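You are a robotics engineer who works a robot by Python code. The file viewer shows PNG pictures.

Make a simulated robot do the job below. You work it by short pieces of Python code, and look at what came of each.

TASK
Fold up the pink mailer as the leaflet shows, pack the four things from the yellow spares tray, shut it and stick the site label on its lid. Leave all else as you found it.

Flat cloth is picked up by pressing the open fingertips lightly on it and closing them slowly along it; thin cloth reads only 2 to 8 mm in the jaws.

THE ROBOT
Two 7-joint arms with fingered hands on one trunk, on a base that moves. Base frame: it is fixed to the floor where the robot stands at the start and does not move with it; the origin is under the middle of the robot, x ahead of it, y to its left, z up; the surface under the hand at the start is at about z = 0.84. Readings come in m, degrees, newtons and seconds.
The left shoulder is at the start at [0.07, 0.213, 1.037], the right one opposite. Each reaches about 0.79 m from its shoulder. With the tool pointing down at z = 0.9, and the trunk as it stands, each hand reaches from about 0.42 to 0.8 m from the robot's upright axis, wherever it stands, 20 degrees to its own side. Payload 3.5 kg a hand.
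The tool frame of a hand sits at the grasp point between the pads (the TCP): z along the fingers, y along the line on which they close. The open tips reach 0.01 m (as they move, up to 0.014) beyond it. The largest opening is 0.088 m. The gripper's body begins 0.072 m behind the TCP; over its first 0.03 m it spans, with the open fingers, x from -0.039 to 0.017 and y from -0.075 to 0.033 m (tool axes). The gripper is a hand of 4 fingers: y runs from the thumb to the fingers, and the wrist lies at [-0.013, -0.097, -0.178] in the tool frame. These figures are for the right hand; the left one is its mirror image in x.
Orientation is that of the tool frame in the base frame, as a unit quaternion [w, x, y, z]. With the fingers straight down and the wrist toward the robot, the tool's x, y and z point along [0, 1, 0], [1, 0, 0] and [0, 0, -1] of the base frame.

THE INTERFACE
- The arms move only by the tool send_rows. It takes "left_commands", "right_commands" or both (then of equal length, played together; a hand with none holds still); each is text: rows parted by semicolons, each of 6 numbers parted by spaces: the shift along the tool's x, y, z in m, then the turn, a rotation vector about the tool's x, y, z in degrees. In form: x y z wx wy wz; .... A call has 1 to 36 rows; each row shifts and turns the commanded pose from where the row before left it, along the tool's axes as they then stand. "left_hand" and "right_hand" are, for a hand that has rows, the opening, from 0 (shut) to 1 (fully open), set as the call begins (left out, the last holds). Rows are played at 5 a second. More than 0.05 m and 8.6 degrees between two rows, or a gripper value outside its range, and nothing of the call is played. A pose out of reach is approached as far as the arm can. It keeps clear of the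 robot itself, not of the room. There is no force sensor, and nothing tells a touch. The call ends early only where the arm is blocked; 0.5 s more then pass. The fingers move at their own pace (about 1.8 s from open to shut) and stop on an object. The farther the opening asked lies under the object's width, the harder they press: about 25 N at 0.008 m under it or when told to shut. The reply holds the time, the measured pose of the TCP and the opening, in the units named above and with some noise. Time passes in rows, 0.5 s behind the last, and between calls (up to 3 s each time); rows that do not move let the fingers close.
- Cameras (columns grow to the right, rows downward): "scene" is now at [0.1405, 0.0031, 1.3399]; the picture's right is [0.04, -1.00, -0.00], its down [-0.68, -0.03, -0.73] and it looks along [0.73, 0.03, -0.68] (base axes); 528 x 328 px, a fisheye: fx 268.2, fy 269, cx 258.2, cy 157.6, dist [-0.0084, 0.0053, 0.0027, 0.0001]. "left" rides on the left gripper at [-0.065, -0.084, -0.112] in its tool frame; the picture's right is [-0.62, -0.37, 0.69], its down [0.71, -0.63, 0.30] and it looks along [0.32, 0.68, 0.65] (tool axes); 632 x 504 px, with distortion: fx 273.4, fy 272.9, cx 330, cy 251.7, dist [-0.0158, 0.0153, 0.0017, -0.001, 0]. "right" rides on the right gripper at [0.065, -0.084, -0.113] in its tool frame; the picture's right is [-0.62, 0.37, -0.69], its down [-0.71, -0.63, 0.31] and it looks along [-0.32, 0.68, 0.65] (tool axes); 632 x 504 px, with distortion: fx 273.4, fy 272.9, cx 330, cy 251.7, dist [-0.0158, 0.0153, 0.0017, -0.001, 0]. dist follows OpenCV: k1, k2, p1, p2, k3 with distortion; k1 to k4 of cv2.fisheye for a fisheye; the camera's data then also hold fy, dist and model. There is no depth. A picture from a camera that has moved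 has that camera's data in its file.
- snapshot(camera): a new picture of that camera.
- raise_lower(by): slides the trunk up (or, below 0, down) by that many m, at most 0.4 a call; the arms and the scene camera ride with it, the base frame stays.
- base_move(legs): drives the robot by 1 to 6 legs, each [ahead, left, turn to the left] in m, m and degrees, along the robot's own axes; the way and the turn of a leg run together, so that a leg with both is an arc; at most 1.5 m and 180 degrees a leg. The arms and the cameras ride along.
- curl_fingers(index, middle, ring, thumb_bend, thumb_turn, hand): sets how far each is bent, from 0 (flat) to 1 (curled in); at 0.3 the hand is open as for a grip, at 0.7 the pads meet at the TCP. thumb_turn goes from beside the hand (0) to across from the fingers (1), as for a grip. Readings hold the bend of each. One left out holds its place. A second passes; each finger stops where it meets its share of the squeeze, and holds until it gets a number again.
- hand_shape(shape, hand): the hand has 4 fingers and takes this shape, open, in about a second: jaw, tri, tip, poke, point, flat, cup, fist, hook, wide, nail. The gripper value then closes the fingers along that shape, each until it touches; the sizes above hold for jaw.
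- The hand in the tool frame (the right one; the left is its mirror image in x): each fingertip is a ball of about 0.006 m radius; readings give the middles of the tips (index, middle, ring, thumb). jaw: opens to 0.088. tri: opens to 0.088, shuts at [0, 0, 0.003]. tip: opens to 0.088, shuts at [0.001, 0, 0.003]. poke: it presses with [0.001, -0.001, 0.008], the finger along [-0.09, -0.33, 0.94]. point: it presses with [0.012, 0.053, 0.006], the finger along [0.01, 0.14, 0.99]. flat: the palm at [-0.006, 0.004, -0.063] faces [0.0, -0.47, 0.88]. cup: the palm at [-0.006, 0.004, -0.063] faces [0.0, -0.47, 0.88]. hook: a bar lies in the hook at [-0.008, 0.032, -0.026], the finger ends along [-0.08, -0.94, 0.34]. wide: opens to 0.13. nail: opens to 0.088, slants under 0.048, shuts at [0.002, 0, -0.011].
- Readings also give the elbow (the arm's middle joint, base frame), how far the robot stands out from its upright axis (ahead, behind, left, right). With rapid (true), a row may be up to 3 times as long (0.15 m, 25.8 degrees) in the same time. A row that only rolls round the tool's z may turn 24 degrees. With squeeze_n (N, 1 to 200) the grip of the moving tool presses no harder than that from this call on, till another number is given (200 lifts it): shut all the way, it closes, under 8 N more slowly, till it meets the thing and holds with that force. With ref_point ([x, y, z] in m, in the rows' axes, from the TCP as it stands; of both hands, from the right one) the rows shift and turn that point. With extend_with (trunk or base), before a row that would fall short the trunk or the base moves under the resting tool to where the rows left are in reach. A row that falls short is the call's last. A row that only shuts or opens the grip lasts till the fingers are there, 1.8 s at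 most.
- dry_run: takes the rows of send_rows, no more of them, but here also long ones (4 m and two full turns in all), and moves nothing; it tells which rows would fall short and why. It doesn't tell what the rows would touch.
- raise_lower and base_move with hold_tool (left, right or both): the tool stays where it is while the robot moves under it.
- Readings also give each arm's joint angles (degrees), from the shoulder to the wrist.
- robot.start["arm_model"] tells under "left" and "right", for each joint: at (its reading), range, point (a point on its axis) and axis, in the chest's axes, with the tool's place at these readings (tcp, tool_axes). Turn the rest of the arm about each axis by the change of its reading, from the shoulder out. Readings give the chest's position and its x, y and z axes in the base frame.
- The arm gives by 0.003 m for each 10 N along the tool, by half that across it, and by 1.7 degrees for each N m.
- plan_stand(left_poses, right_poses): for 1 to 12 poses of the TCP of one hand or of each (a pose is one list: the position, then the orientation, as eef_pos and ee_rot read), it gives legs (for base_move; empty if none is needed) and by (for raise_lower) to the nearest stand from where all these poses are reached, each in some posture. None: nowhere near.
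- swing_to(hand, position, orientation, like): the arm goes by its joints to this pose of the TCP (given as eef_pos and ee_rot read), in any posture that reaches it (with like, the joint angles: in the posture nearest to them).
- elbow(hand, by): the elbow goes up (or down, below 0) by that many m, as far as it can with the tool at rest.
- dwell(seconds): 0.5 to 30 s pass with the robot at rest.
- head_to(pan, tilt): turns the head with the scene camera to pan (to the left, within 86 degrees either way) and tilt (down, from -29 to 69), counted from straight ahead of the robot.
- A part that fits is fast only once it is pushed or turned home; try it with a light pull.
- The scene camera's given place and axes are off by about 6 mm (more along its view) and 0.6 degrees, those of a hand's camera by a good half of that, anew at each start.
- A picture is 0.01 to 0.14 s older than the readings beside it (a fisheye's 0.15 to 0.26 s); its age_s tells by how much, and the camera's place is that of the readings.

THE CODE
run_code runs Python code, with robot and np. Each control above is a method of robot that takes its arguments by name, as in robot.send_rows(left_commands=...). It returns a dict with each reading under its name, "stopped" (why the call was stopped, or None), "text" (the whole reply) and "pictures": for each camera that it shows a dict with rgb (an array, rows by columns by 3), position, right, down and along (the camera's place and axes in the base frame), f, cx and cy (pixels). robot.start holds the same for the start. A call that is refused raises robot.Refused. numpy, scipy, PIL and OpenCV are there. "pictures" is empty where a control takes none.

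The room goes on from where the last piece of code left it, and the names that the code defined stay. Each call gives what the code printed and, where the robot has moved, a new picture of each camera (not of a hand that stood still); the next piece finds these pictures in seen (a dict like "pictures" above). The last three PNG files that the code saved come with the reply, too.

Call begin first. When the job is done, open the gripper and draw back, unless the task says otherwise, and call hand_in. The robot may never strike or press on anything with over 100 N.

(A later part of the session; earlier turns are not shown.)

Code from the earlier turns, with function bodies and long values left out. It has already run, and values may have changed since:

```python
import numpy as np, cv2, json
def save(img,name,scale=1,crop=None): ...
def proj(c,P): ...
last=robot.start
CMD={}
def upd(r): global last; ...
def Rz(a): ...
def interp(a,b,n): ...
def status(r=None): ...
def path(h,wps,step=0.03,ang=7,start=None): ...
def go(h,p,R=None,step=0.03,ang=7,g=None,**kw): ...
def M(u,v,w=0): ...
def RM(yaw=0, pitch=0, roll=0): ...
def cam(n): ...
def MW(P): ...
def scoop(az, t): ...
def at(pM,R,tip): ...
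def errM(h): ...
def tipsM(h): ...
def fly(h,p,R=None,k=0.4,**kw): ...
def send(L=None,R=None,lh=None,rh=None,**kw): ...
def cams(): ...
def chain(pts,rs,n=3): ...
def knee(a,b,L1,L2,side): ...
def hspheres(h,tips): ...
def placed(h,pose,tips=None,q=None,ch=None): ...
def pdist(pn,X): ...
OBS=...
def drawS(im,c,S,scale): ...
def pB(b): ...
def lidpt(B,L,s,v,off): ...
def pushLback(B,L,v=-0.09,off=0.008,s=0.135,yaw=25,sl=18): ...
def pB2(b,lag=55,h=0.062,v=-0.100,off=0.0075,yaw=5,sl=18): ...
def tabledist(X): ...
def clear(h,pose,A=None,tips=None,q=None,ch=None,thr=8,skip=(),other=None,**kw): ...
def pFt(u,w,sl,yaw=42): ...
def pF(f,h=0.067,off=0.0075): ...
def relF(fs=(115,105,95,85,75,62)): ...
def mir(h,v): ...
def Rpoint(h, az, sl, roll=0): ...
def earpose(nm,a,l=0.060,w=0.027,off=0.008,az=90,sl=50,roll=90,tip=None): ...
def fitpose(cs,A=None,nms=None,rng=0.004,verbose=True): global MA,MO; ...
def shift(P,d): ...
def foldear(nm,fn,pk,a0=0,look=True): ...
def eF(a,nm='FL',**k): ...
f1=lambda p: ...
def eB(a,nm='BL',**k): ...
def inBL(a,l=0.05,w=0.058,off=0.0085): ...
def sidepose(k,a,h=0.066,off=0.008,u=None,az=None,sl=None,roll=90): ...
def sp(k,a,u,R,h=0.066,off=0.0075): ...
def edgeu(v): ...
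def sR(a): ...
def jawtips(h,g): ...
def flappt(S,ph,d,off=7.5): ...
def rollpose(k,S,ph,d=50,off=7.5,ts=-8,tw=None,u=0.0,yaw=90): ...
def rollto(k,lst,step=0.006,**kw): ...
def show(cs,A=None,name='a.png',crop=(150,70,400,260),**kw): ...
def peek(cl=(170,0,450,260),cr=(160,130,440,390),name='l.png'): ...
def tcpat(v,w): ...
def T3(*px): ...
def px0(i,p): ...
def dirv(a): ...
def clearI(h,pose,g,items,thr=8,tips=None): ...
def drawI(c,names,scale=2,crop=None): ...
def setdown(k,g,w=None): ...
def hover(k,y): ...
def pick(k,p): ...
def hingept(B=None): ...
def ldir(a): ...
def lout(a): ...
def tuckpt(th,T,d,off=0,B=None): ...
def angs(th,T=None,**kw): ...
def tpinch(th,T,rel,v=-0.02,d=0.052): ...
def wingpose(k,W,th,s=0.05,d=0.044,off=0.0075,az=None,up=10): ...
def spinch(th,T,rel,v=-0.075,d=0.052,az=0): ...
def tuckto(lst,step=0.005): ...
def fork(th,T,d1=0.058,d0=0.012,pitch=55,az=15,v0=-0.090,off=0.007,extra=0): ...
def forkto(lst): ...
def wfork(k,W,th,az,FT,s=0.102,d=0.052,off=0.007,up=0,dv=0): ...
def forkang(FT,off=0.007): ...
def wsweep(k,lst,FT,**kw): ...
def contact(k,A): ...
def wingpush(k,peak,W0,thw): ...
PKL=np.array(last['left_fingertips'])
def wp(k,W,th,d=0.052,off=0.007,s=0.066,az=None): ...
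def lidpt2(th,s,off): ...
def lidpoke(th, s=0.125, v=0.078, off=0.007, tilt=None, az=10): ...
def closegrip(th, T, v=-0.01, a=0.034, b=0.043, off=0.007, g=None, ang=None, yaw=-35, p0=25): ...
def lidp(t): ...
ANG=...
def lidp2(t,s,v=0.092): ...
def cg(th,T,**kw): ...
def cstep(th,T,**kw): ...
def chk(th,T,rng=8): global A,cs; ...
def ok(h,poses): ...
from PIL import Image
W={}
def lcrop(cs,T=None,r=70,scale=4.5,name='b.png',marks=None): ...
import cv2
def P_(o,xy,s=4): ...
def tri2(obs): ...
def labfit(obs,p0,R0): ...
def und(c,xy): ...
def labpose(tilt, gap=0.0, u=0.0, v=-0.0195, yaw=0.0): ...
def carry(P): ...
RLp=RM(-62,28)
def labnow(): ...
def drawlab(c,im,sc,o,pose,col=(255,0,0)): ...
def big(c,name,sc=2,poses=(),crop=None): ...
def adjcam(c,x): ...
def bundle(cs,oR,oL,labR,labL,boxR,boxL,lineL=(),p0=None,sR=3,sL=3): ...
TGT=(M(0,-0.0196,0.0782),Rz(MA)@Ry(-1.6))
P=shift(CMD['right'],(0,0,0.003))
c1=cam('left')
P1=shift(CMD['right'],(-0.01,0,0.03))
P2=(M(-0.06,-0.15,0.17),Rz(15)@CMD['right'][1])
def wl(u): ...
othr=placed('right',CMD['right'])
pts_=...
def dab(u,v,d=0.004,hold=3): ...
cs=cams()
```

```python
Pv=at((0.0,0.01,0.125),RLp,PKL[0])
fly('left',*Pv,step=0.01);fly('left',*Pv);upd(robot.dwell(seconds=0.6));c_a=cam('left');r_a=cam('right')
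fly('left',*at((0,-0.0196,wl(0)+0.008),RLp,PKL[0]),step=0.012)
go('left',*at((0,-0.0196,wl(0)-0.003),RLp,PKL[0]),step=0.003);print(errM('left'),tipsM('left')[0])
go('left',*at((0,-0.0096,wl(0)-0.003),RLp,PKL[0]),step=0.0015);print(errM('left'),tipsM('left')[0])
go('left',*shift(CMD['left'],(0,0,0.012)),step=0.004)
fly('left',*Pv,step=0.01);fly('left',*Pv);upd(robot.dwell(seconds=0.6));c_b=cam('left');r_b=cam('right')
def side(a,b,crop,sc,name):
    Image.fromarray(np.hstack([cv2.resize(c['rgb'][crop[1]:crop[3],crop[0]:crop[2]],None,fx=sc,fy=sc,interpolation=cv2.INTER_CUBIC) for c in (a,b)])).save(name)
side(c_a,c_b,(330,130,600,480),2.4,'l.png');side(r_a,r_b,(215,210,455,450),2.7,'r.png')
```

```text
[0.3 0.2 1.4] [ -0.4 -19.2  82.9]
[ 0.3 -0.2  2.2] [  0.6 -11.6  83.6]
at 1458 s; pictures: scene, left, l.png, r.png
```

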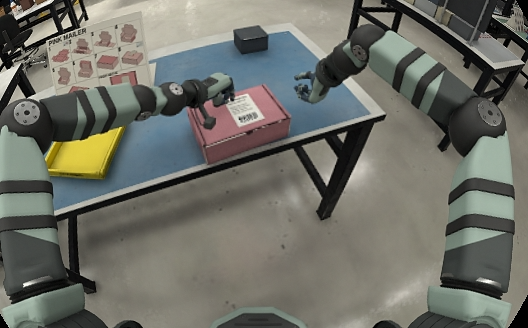

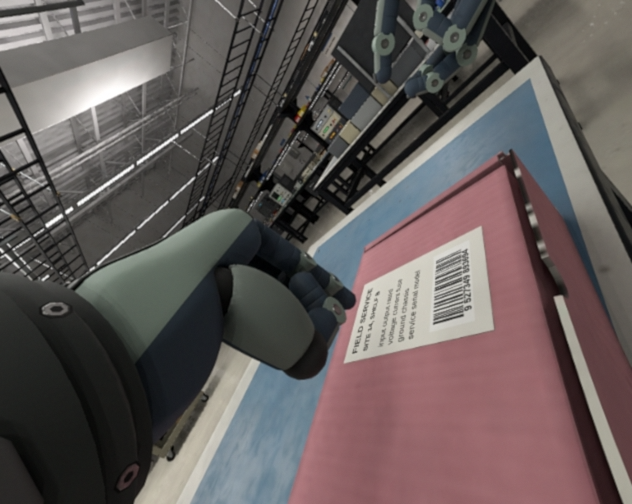

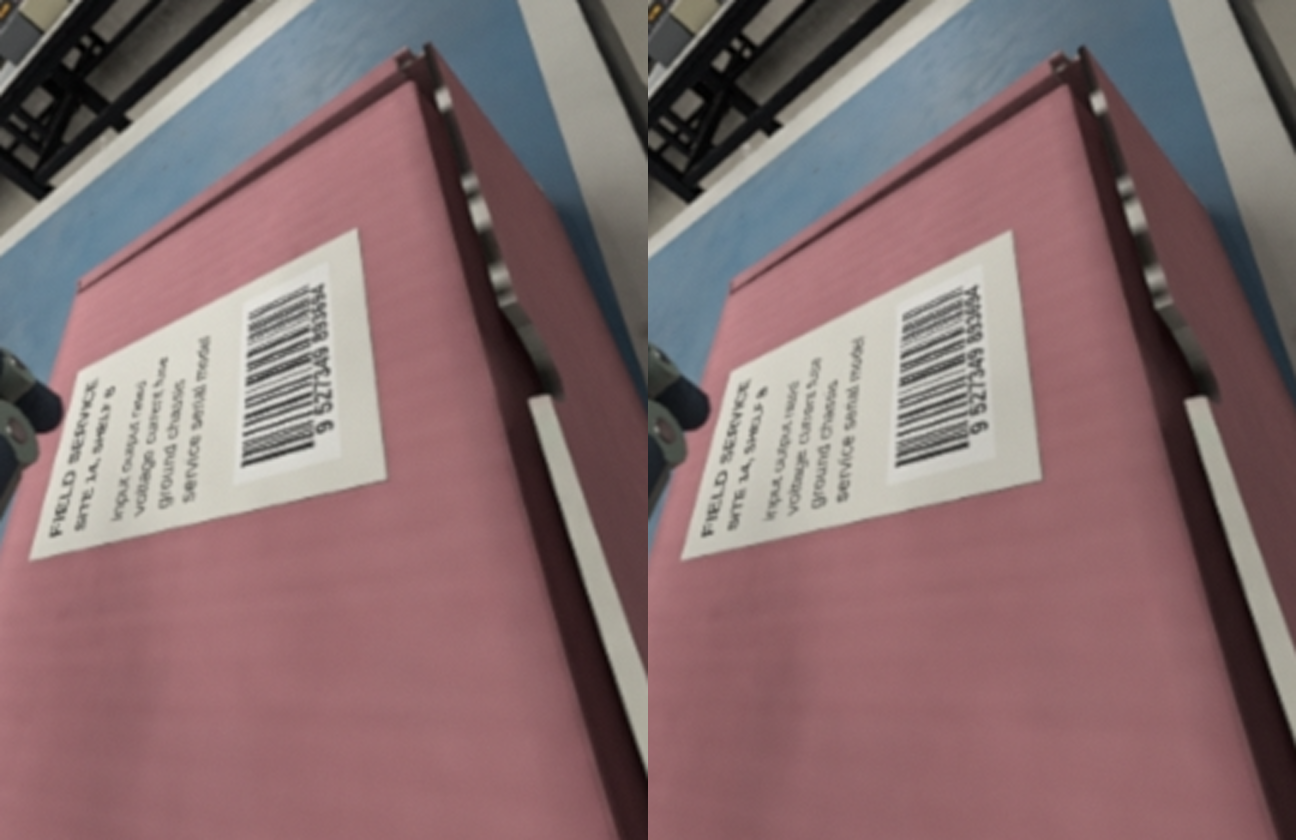

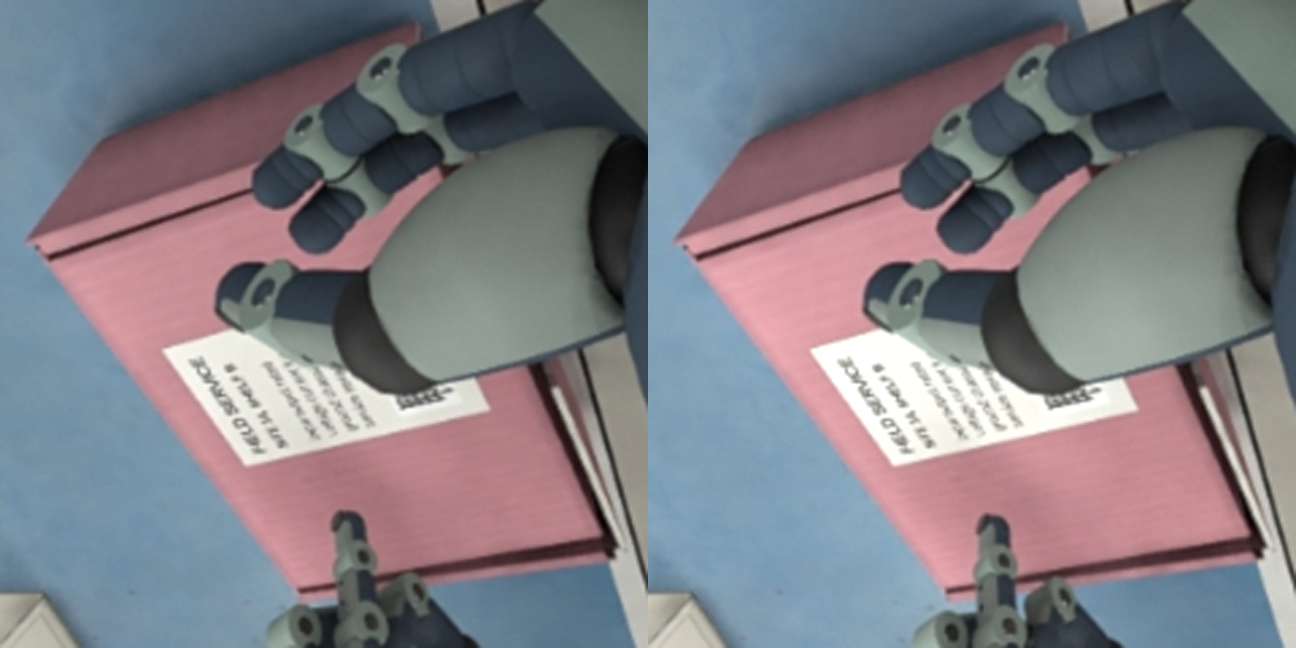

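```python
for i,u in enumerate(np.linspace(0.049,-0.046,7)):
    va,vb=(-0.050,0.011) if i%2==0 else (0.011,-0.050)
    fly('left',*at((u,va,wl(u)+0.008),RLp,PKL[0]),step=0.015)
    a=at((u,va,wl(u)-0.0035),RLp,PKL[0]);b=at((u,vb,wl(u)-0.0035),RLp,PKL[0])
    send(L=path('left',[a,b],0.004));print(round(u,3),errM('left'),tipsM('left')[0])
    go('left',*shift(CMD['left'],(0,0,0.012)),step=0.004)
fly('left',*Pv,step=0.01);fly('left',*Pv);upd(robot.dwell(seconds=0.6));c_b=cam('left');r_b=cam('right')
side(c_a,c_b,(330,130,600,480),2.4,'l.png');side(r_a,r_b,(215,210,455,450),2.7,'r.png')
```

```text
0.049 [ 0.5 -0.8  1.9] [49.9 10.8 84.7]
0.033 [1.9 0.3 2.3] [ 34.1 -47.9  82.9]
0.017 [ 0.3 -2.1  3.2] [17.2  9.7 84.5]
0.002 [0.5 0.7 1.4] [  4.9 -51.7  83.1]
-0.014 [ 0.6 -1.3  2.5] [-14.3  11.1  81.8]
-0.03 [ 0.2 -1.2  1.7] [-29.4 -51.1  82.3]
-0.046 [-0.3  1.1  1.8] [-45.1  10.3  81.5]
at 1505 s; pictures: scene, l.png, r.png
```

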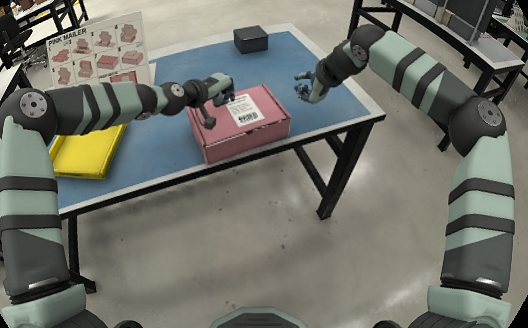

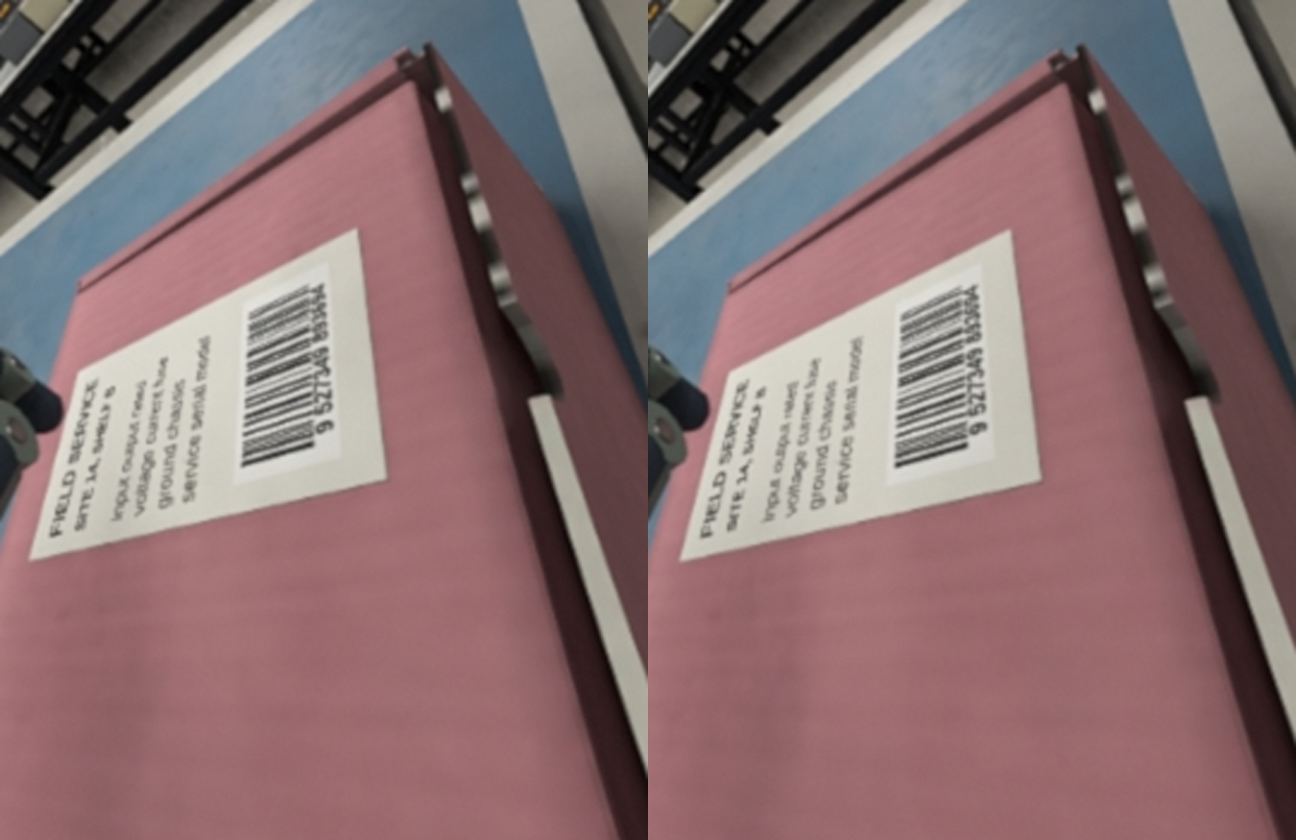

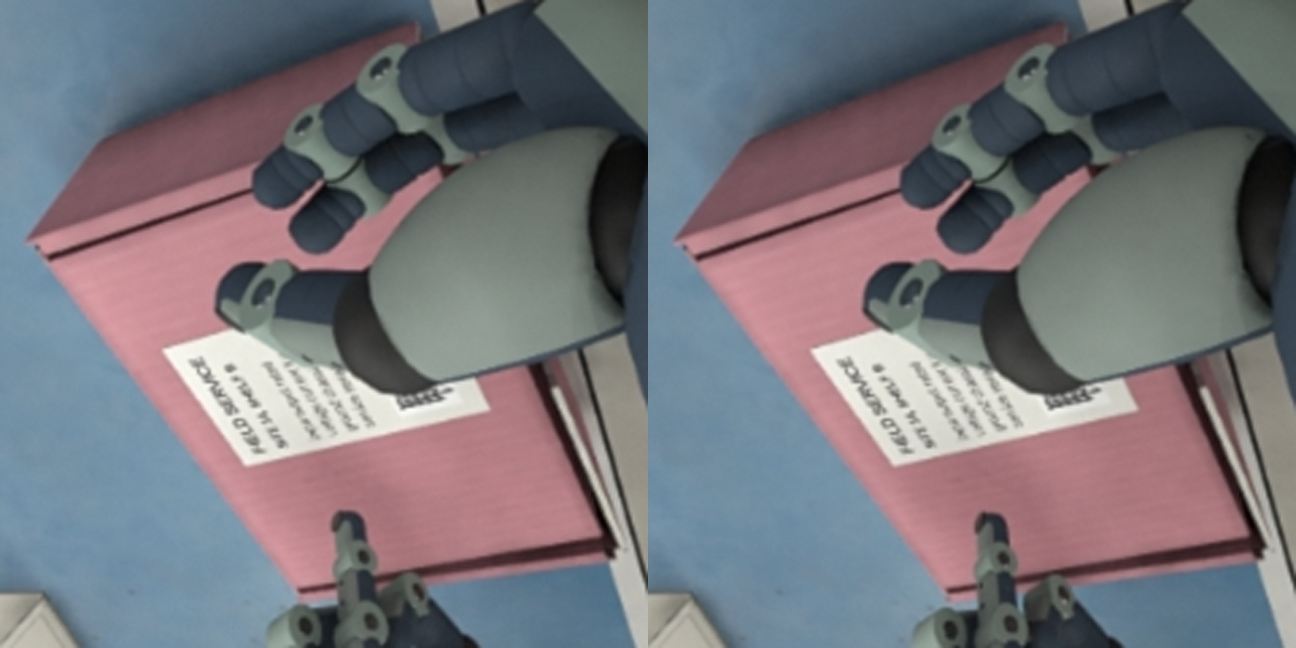

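```python
P=at((0.02,0.17,0.23),RM(-50,35),PKL[0])
if ok('left',[shift(CMD['left'],(0,0.02,0.05)),P]): fly('left',*shift(CMD['left'],(0,0.02,0.05)));fly('left',*P)
upd(robot.hand_shape(shape='jaw',hand='left'))
PRv=(M(-0.03,0.01,0.25),scoop(5,25))
if ok('right',[shift(CMD['right'],(0,0,0.06)),PRv]): fly('right',*shift(CMD['right'],(0,0,0.06)));fly('right',*PRv)
upd(robot.hand_shape(shape='jaw',hand='right'));upd(robot.dwell(seconds=1.5))
cs=cams();c=cs[2]
us=np.arange(0.11,-0.11,-0.00025);vs=np.arange(0.15,-0.15,-0.00025);U,V=np.meshgrid(us,vs,indexing='ij')
X=MW(np.c_[U.ravel(),V.ravel(),0.0782+0.028*U.ravel()]);px=proj(c,X).astype(np.float32)
im=cv2.remap(c['rgb'],px[:,0].reshape(U.shape),px[:,1].reshape(U.shape),cv2.INTER_CUBIC);Image.fromarray(im).save('top.png')
```

```text
every row is in reach
every row is in reach
at 1514 s; pictures: scene, right, left, top.png
```

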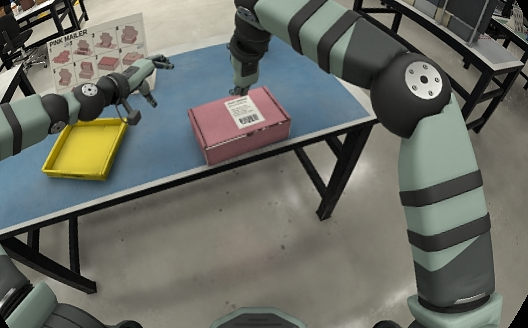

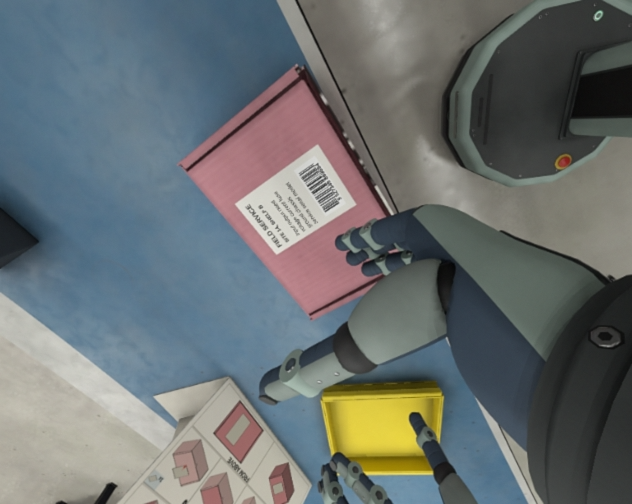

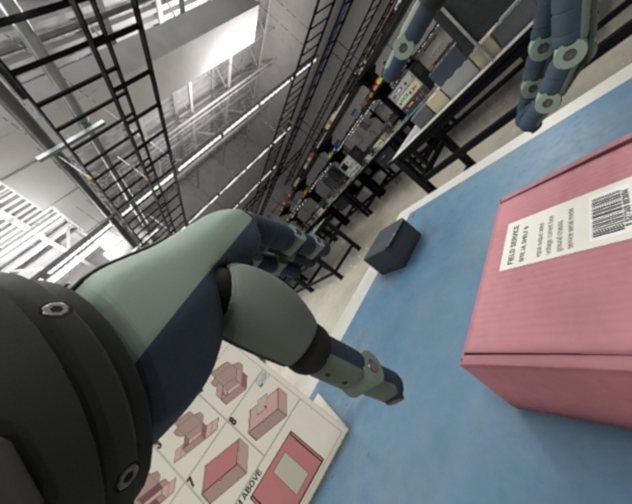

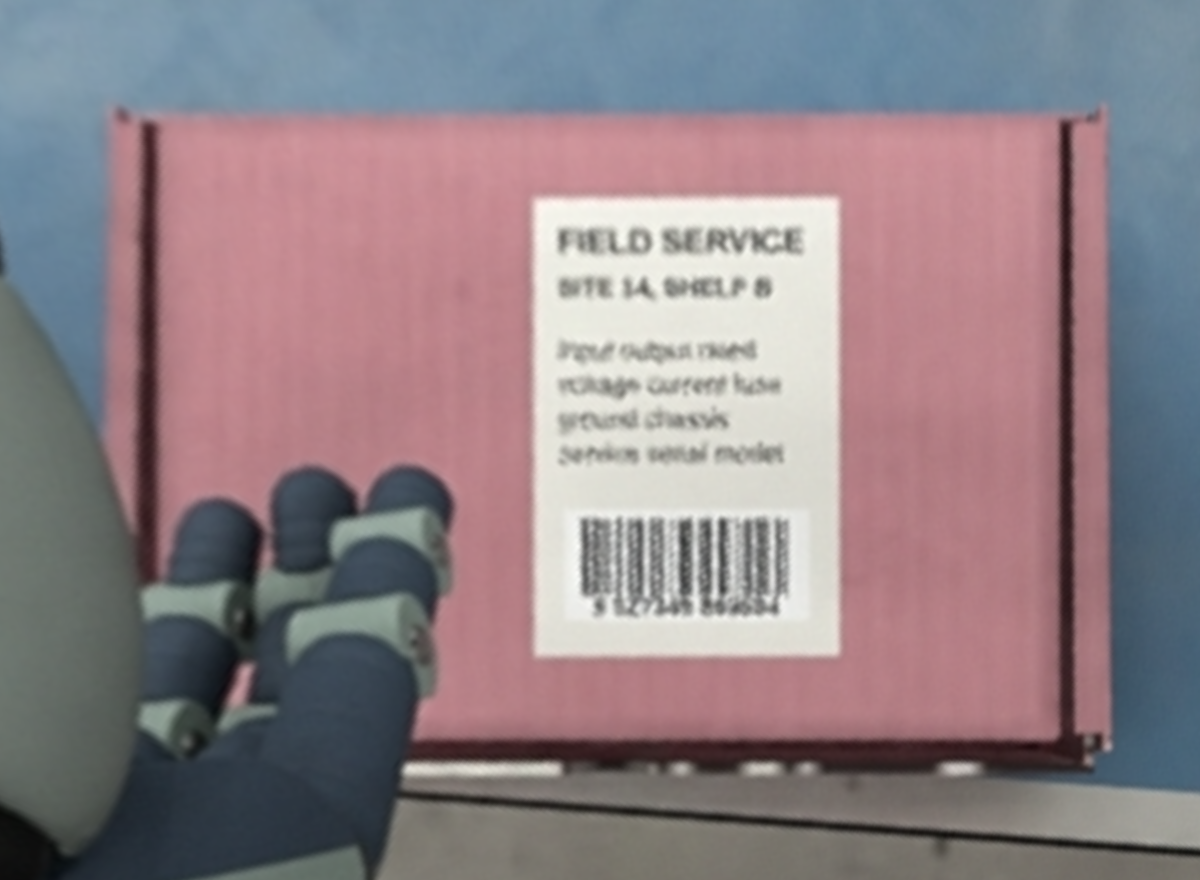

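```python
PR_=(M(-0.17,-0.17,0.24),scoop(-10,25));PL_=(M(-0.06,0.33,0.25),RM(-35,45))
if ok('right',[PR_]): fly('right',*PR_,g=1.0)
if ok('left',[PL_]): fly('left',*PL_,g=1.0)
upd(robot.head_to(pan=20,tilt=40));upd(robot.dwell(seconds=15));status()
cs=cams();c=cs[0];sc=2.4
im=cv2.resize(c['rgb'],None,fx=sc,fy=sc,interpolation=cv2.INTER_CUBIC).copy()
marks=[[0.924,0.173,0.84],[1.108,0.555,0.84]]+[W[k] for k in ('dFL','dFR','dBL','dBR')]
c0,an,sz=OBS['tray'];marks+=[c0+Rz(an)@np.array([a*sz[0],b*sz[1],sz[2]]) for a in (-1,1) for b in (-1,1)]
marks+=[M(a*0.08,b*0.124,0.08) for a in (-1,1) for b in (-1,1)]
for a in proj(c,np.array(marks)): cv2.circle(im,(int((a[0]+.5)*sc),int((a[1]+.5)*sc)),3,(255,0,0),-1)
Image.fromarray(im).save('fin.png');save(robot.start['pictures']['scene']['rgb'],'start.png',scale=2)
```

```text
every row is in reach
every row is in reach
left pos [0.5564 0.398  1.089 ] err [-0.0005  0.0018 -0.0006] angerr 0.1 open 0.0824 jaw q [158.7, 112.2, 47.2, 136.5, 41.0, 23.1, -84.1]
right pos [ 0.329  -0.0642  1.0789] err [-0.0012  0.0006 -0.0004] angerr 0.2 open 0.0829 jaw q [127.1, 35.4, 70.1, 95.2, 68.7, -10.2, 136.8]
t 1534.6 base [-0.021, 0.4419, -39.4] chest [-0.0199, 0.4428, 1.1363] stopped None
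at 1535 s; pictures: scene, right, left, fin.png, start.png
```

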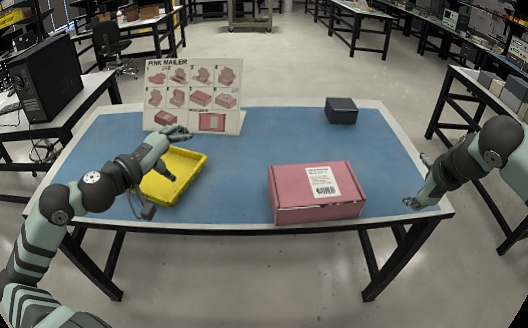

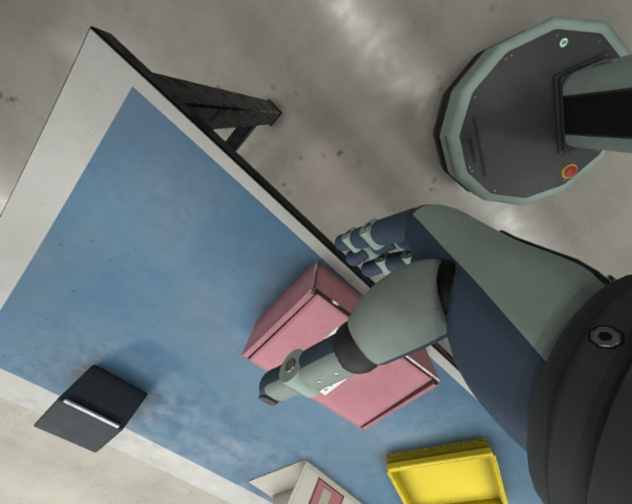

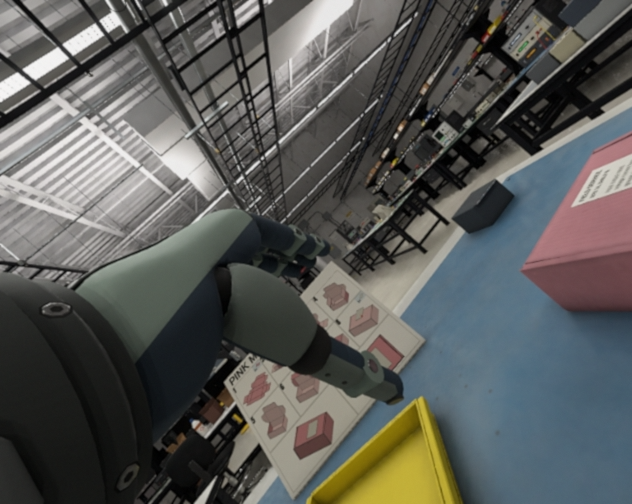

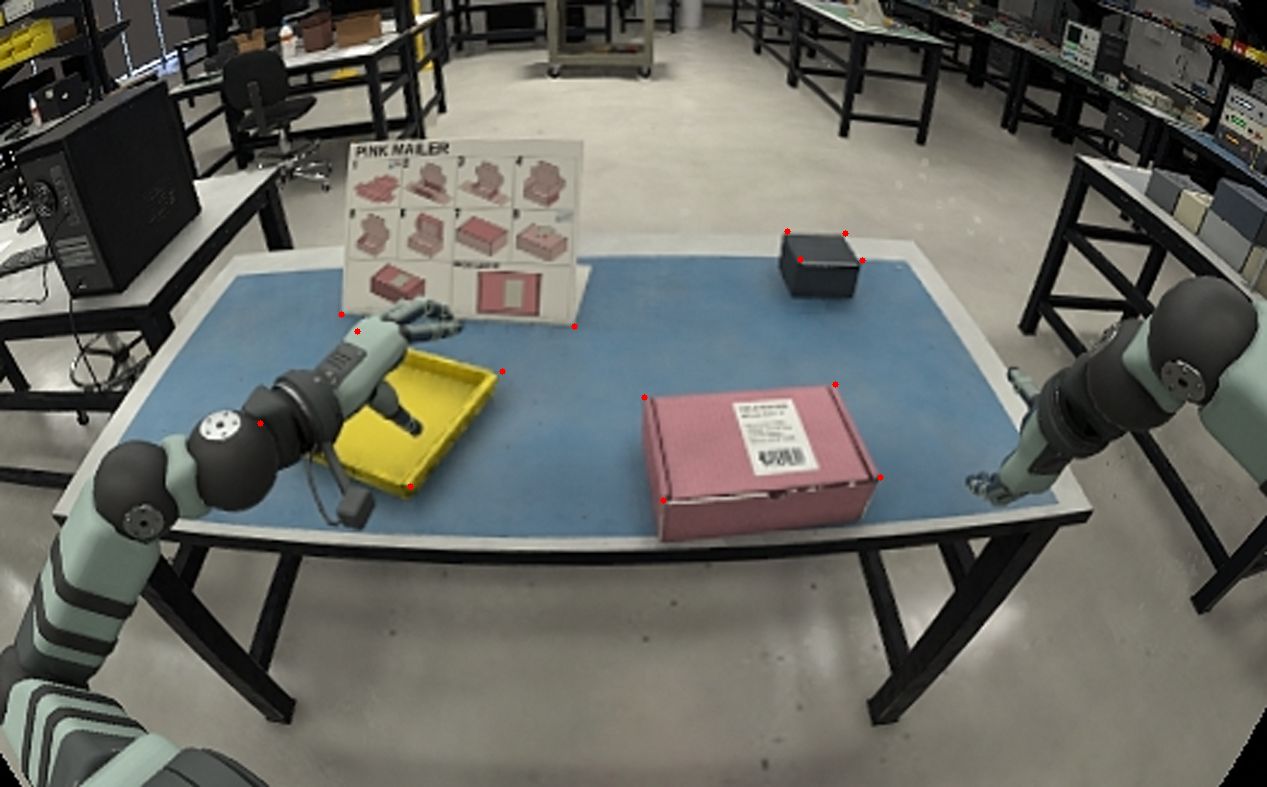

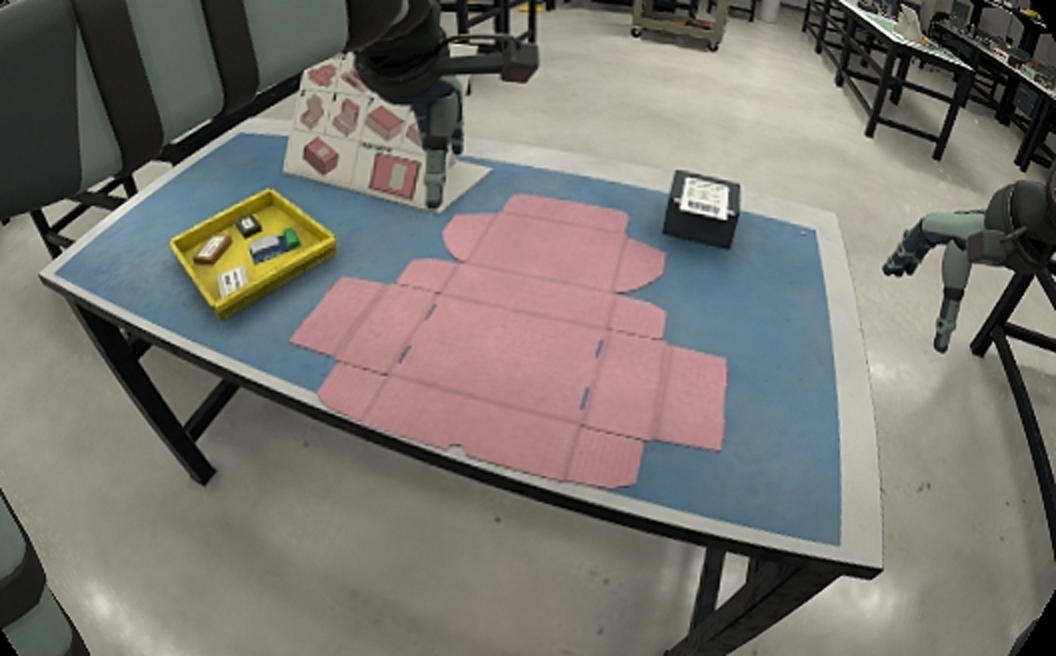

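Request:
hand_in()

```text
Handed in.
```

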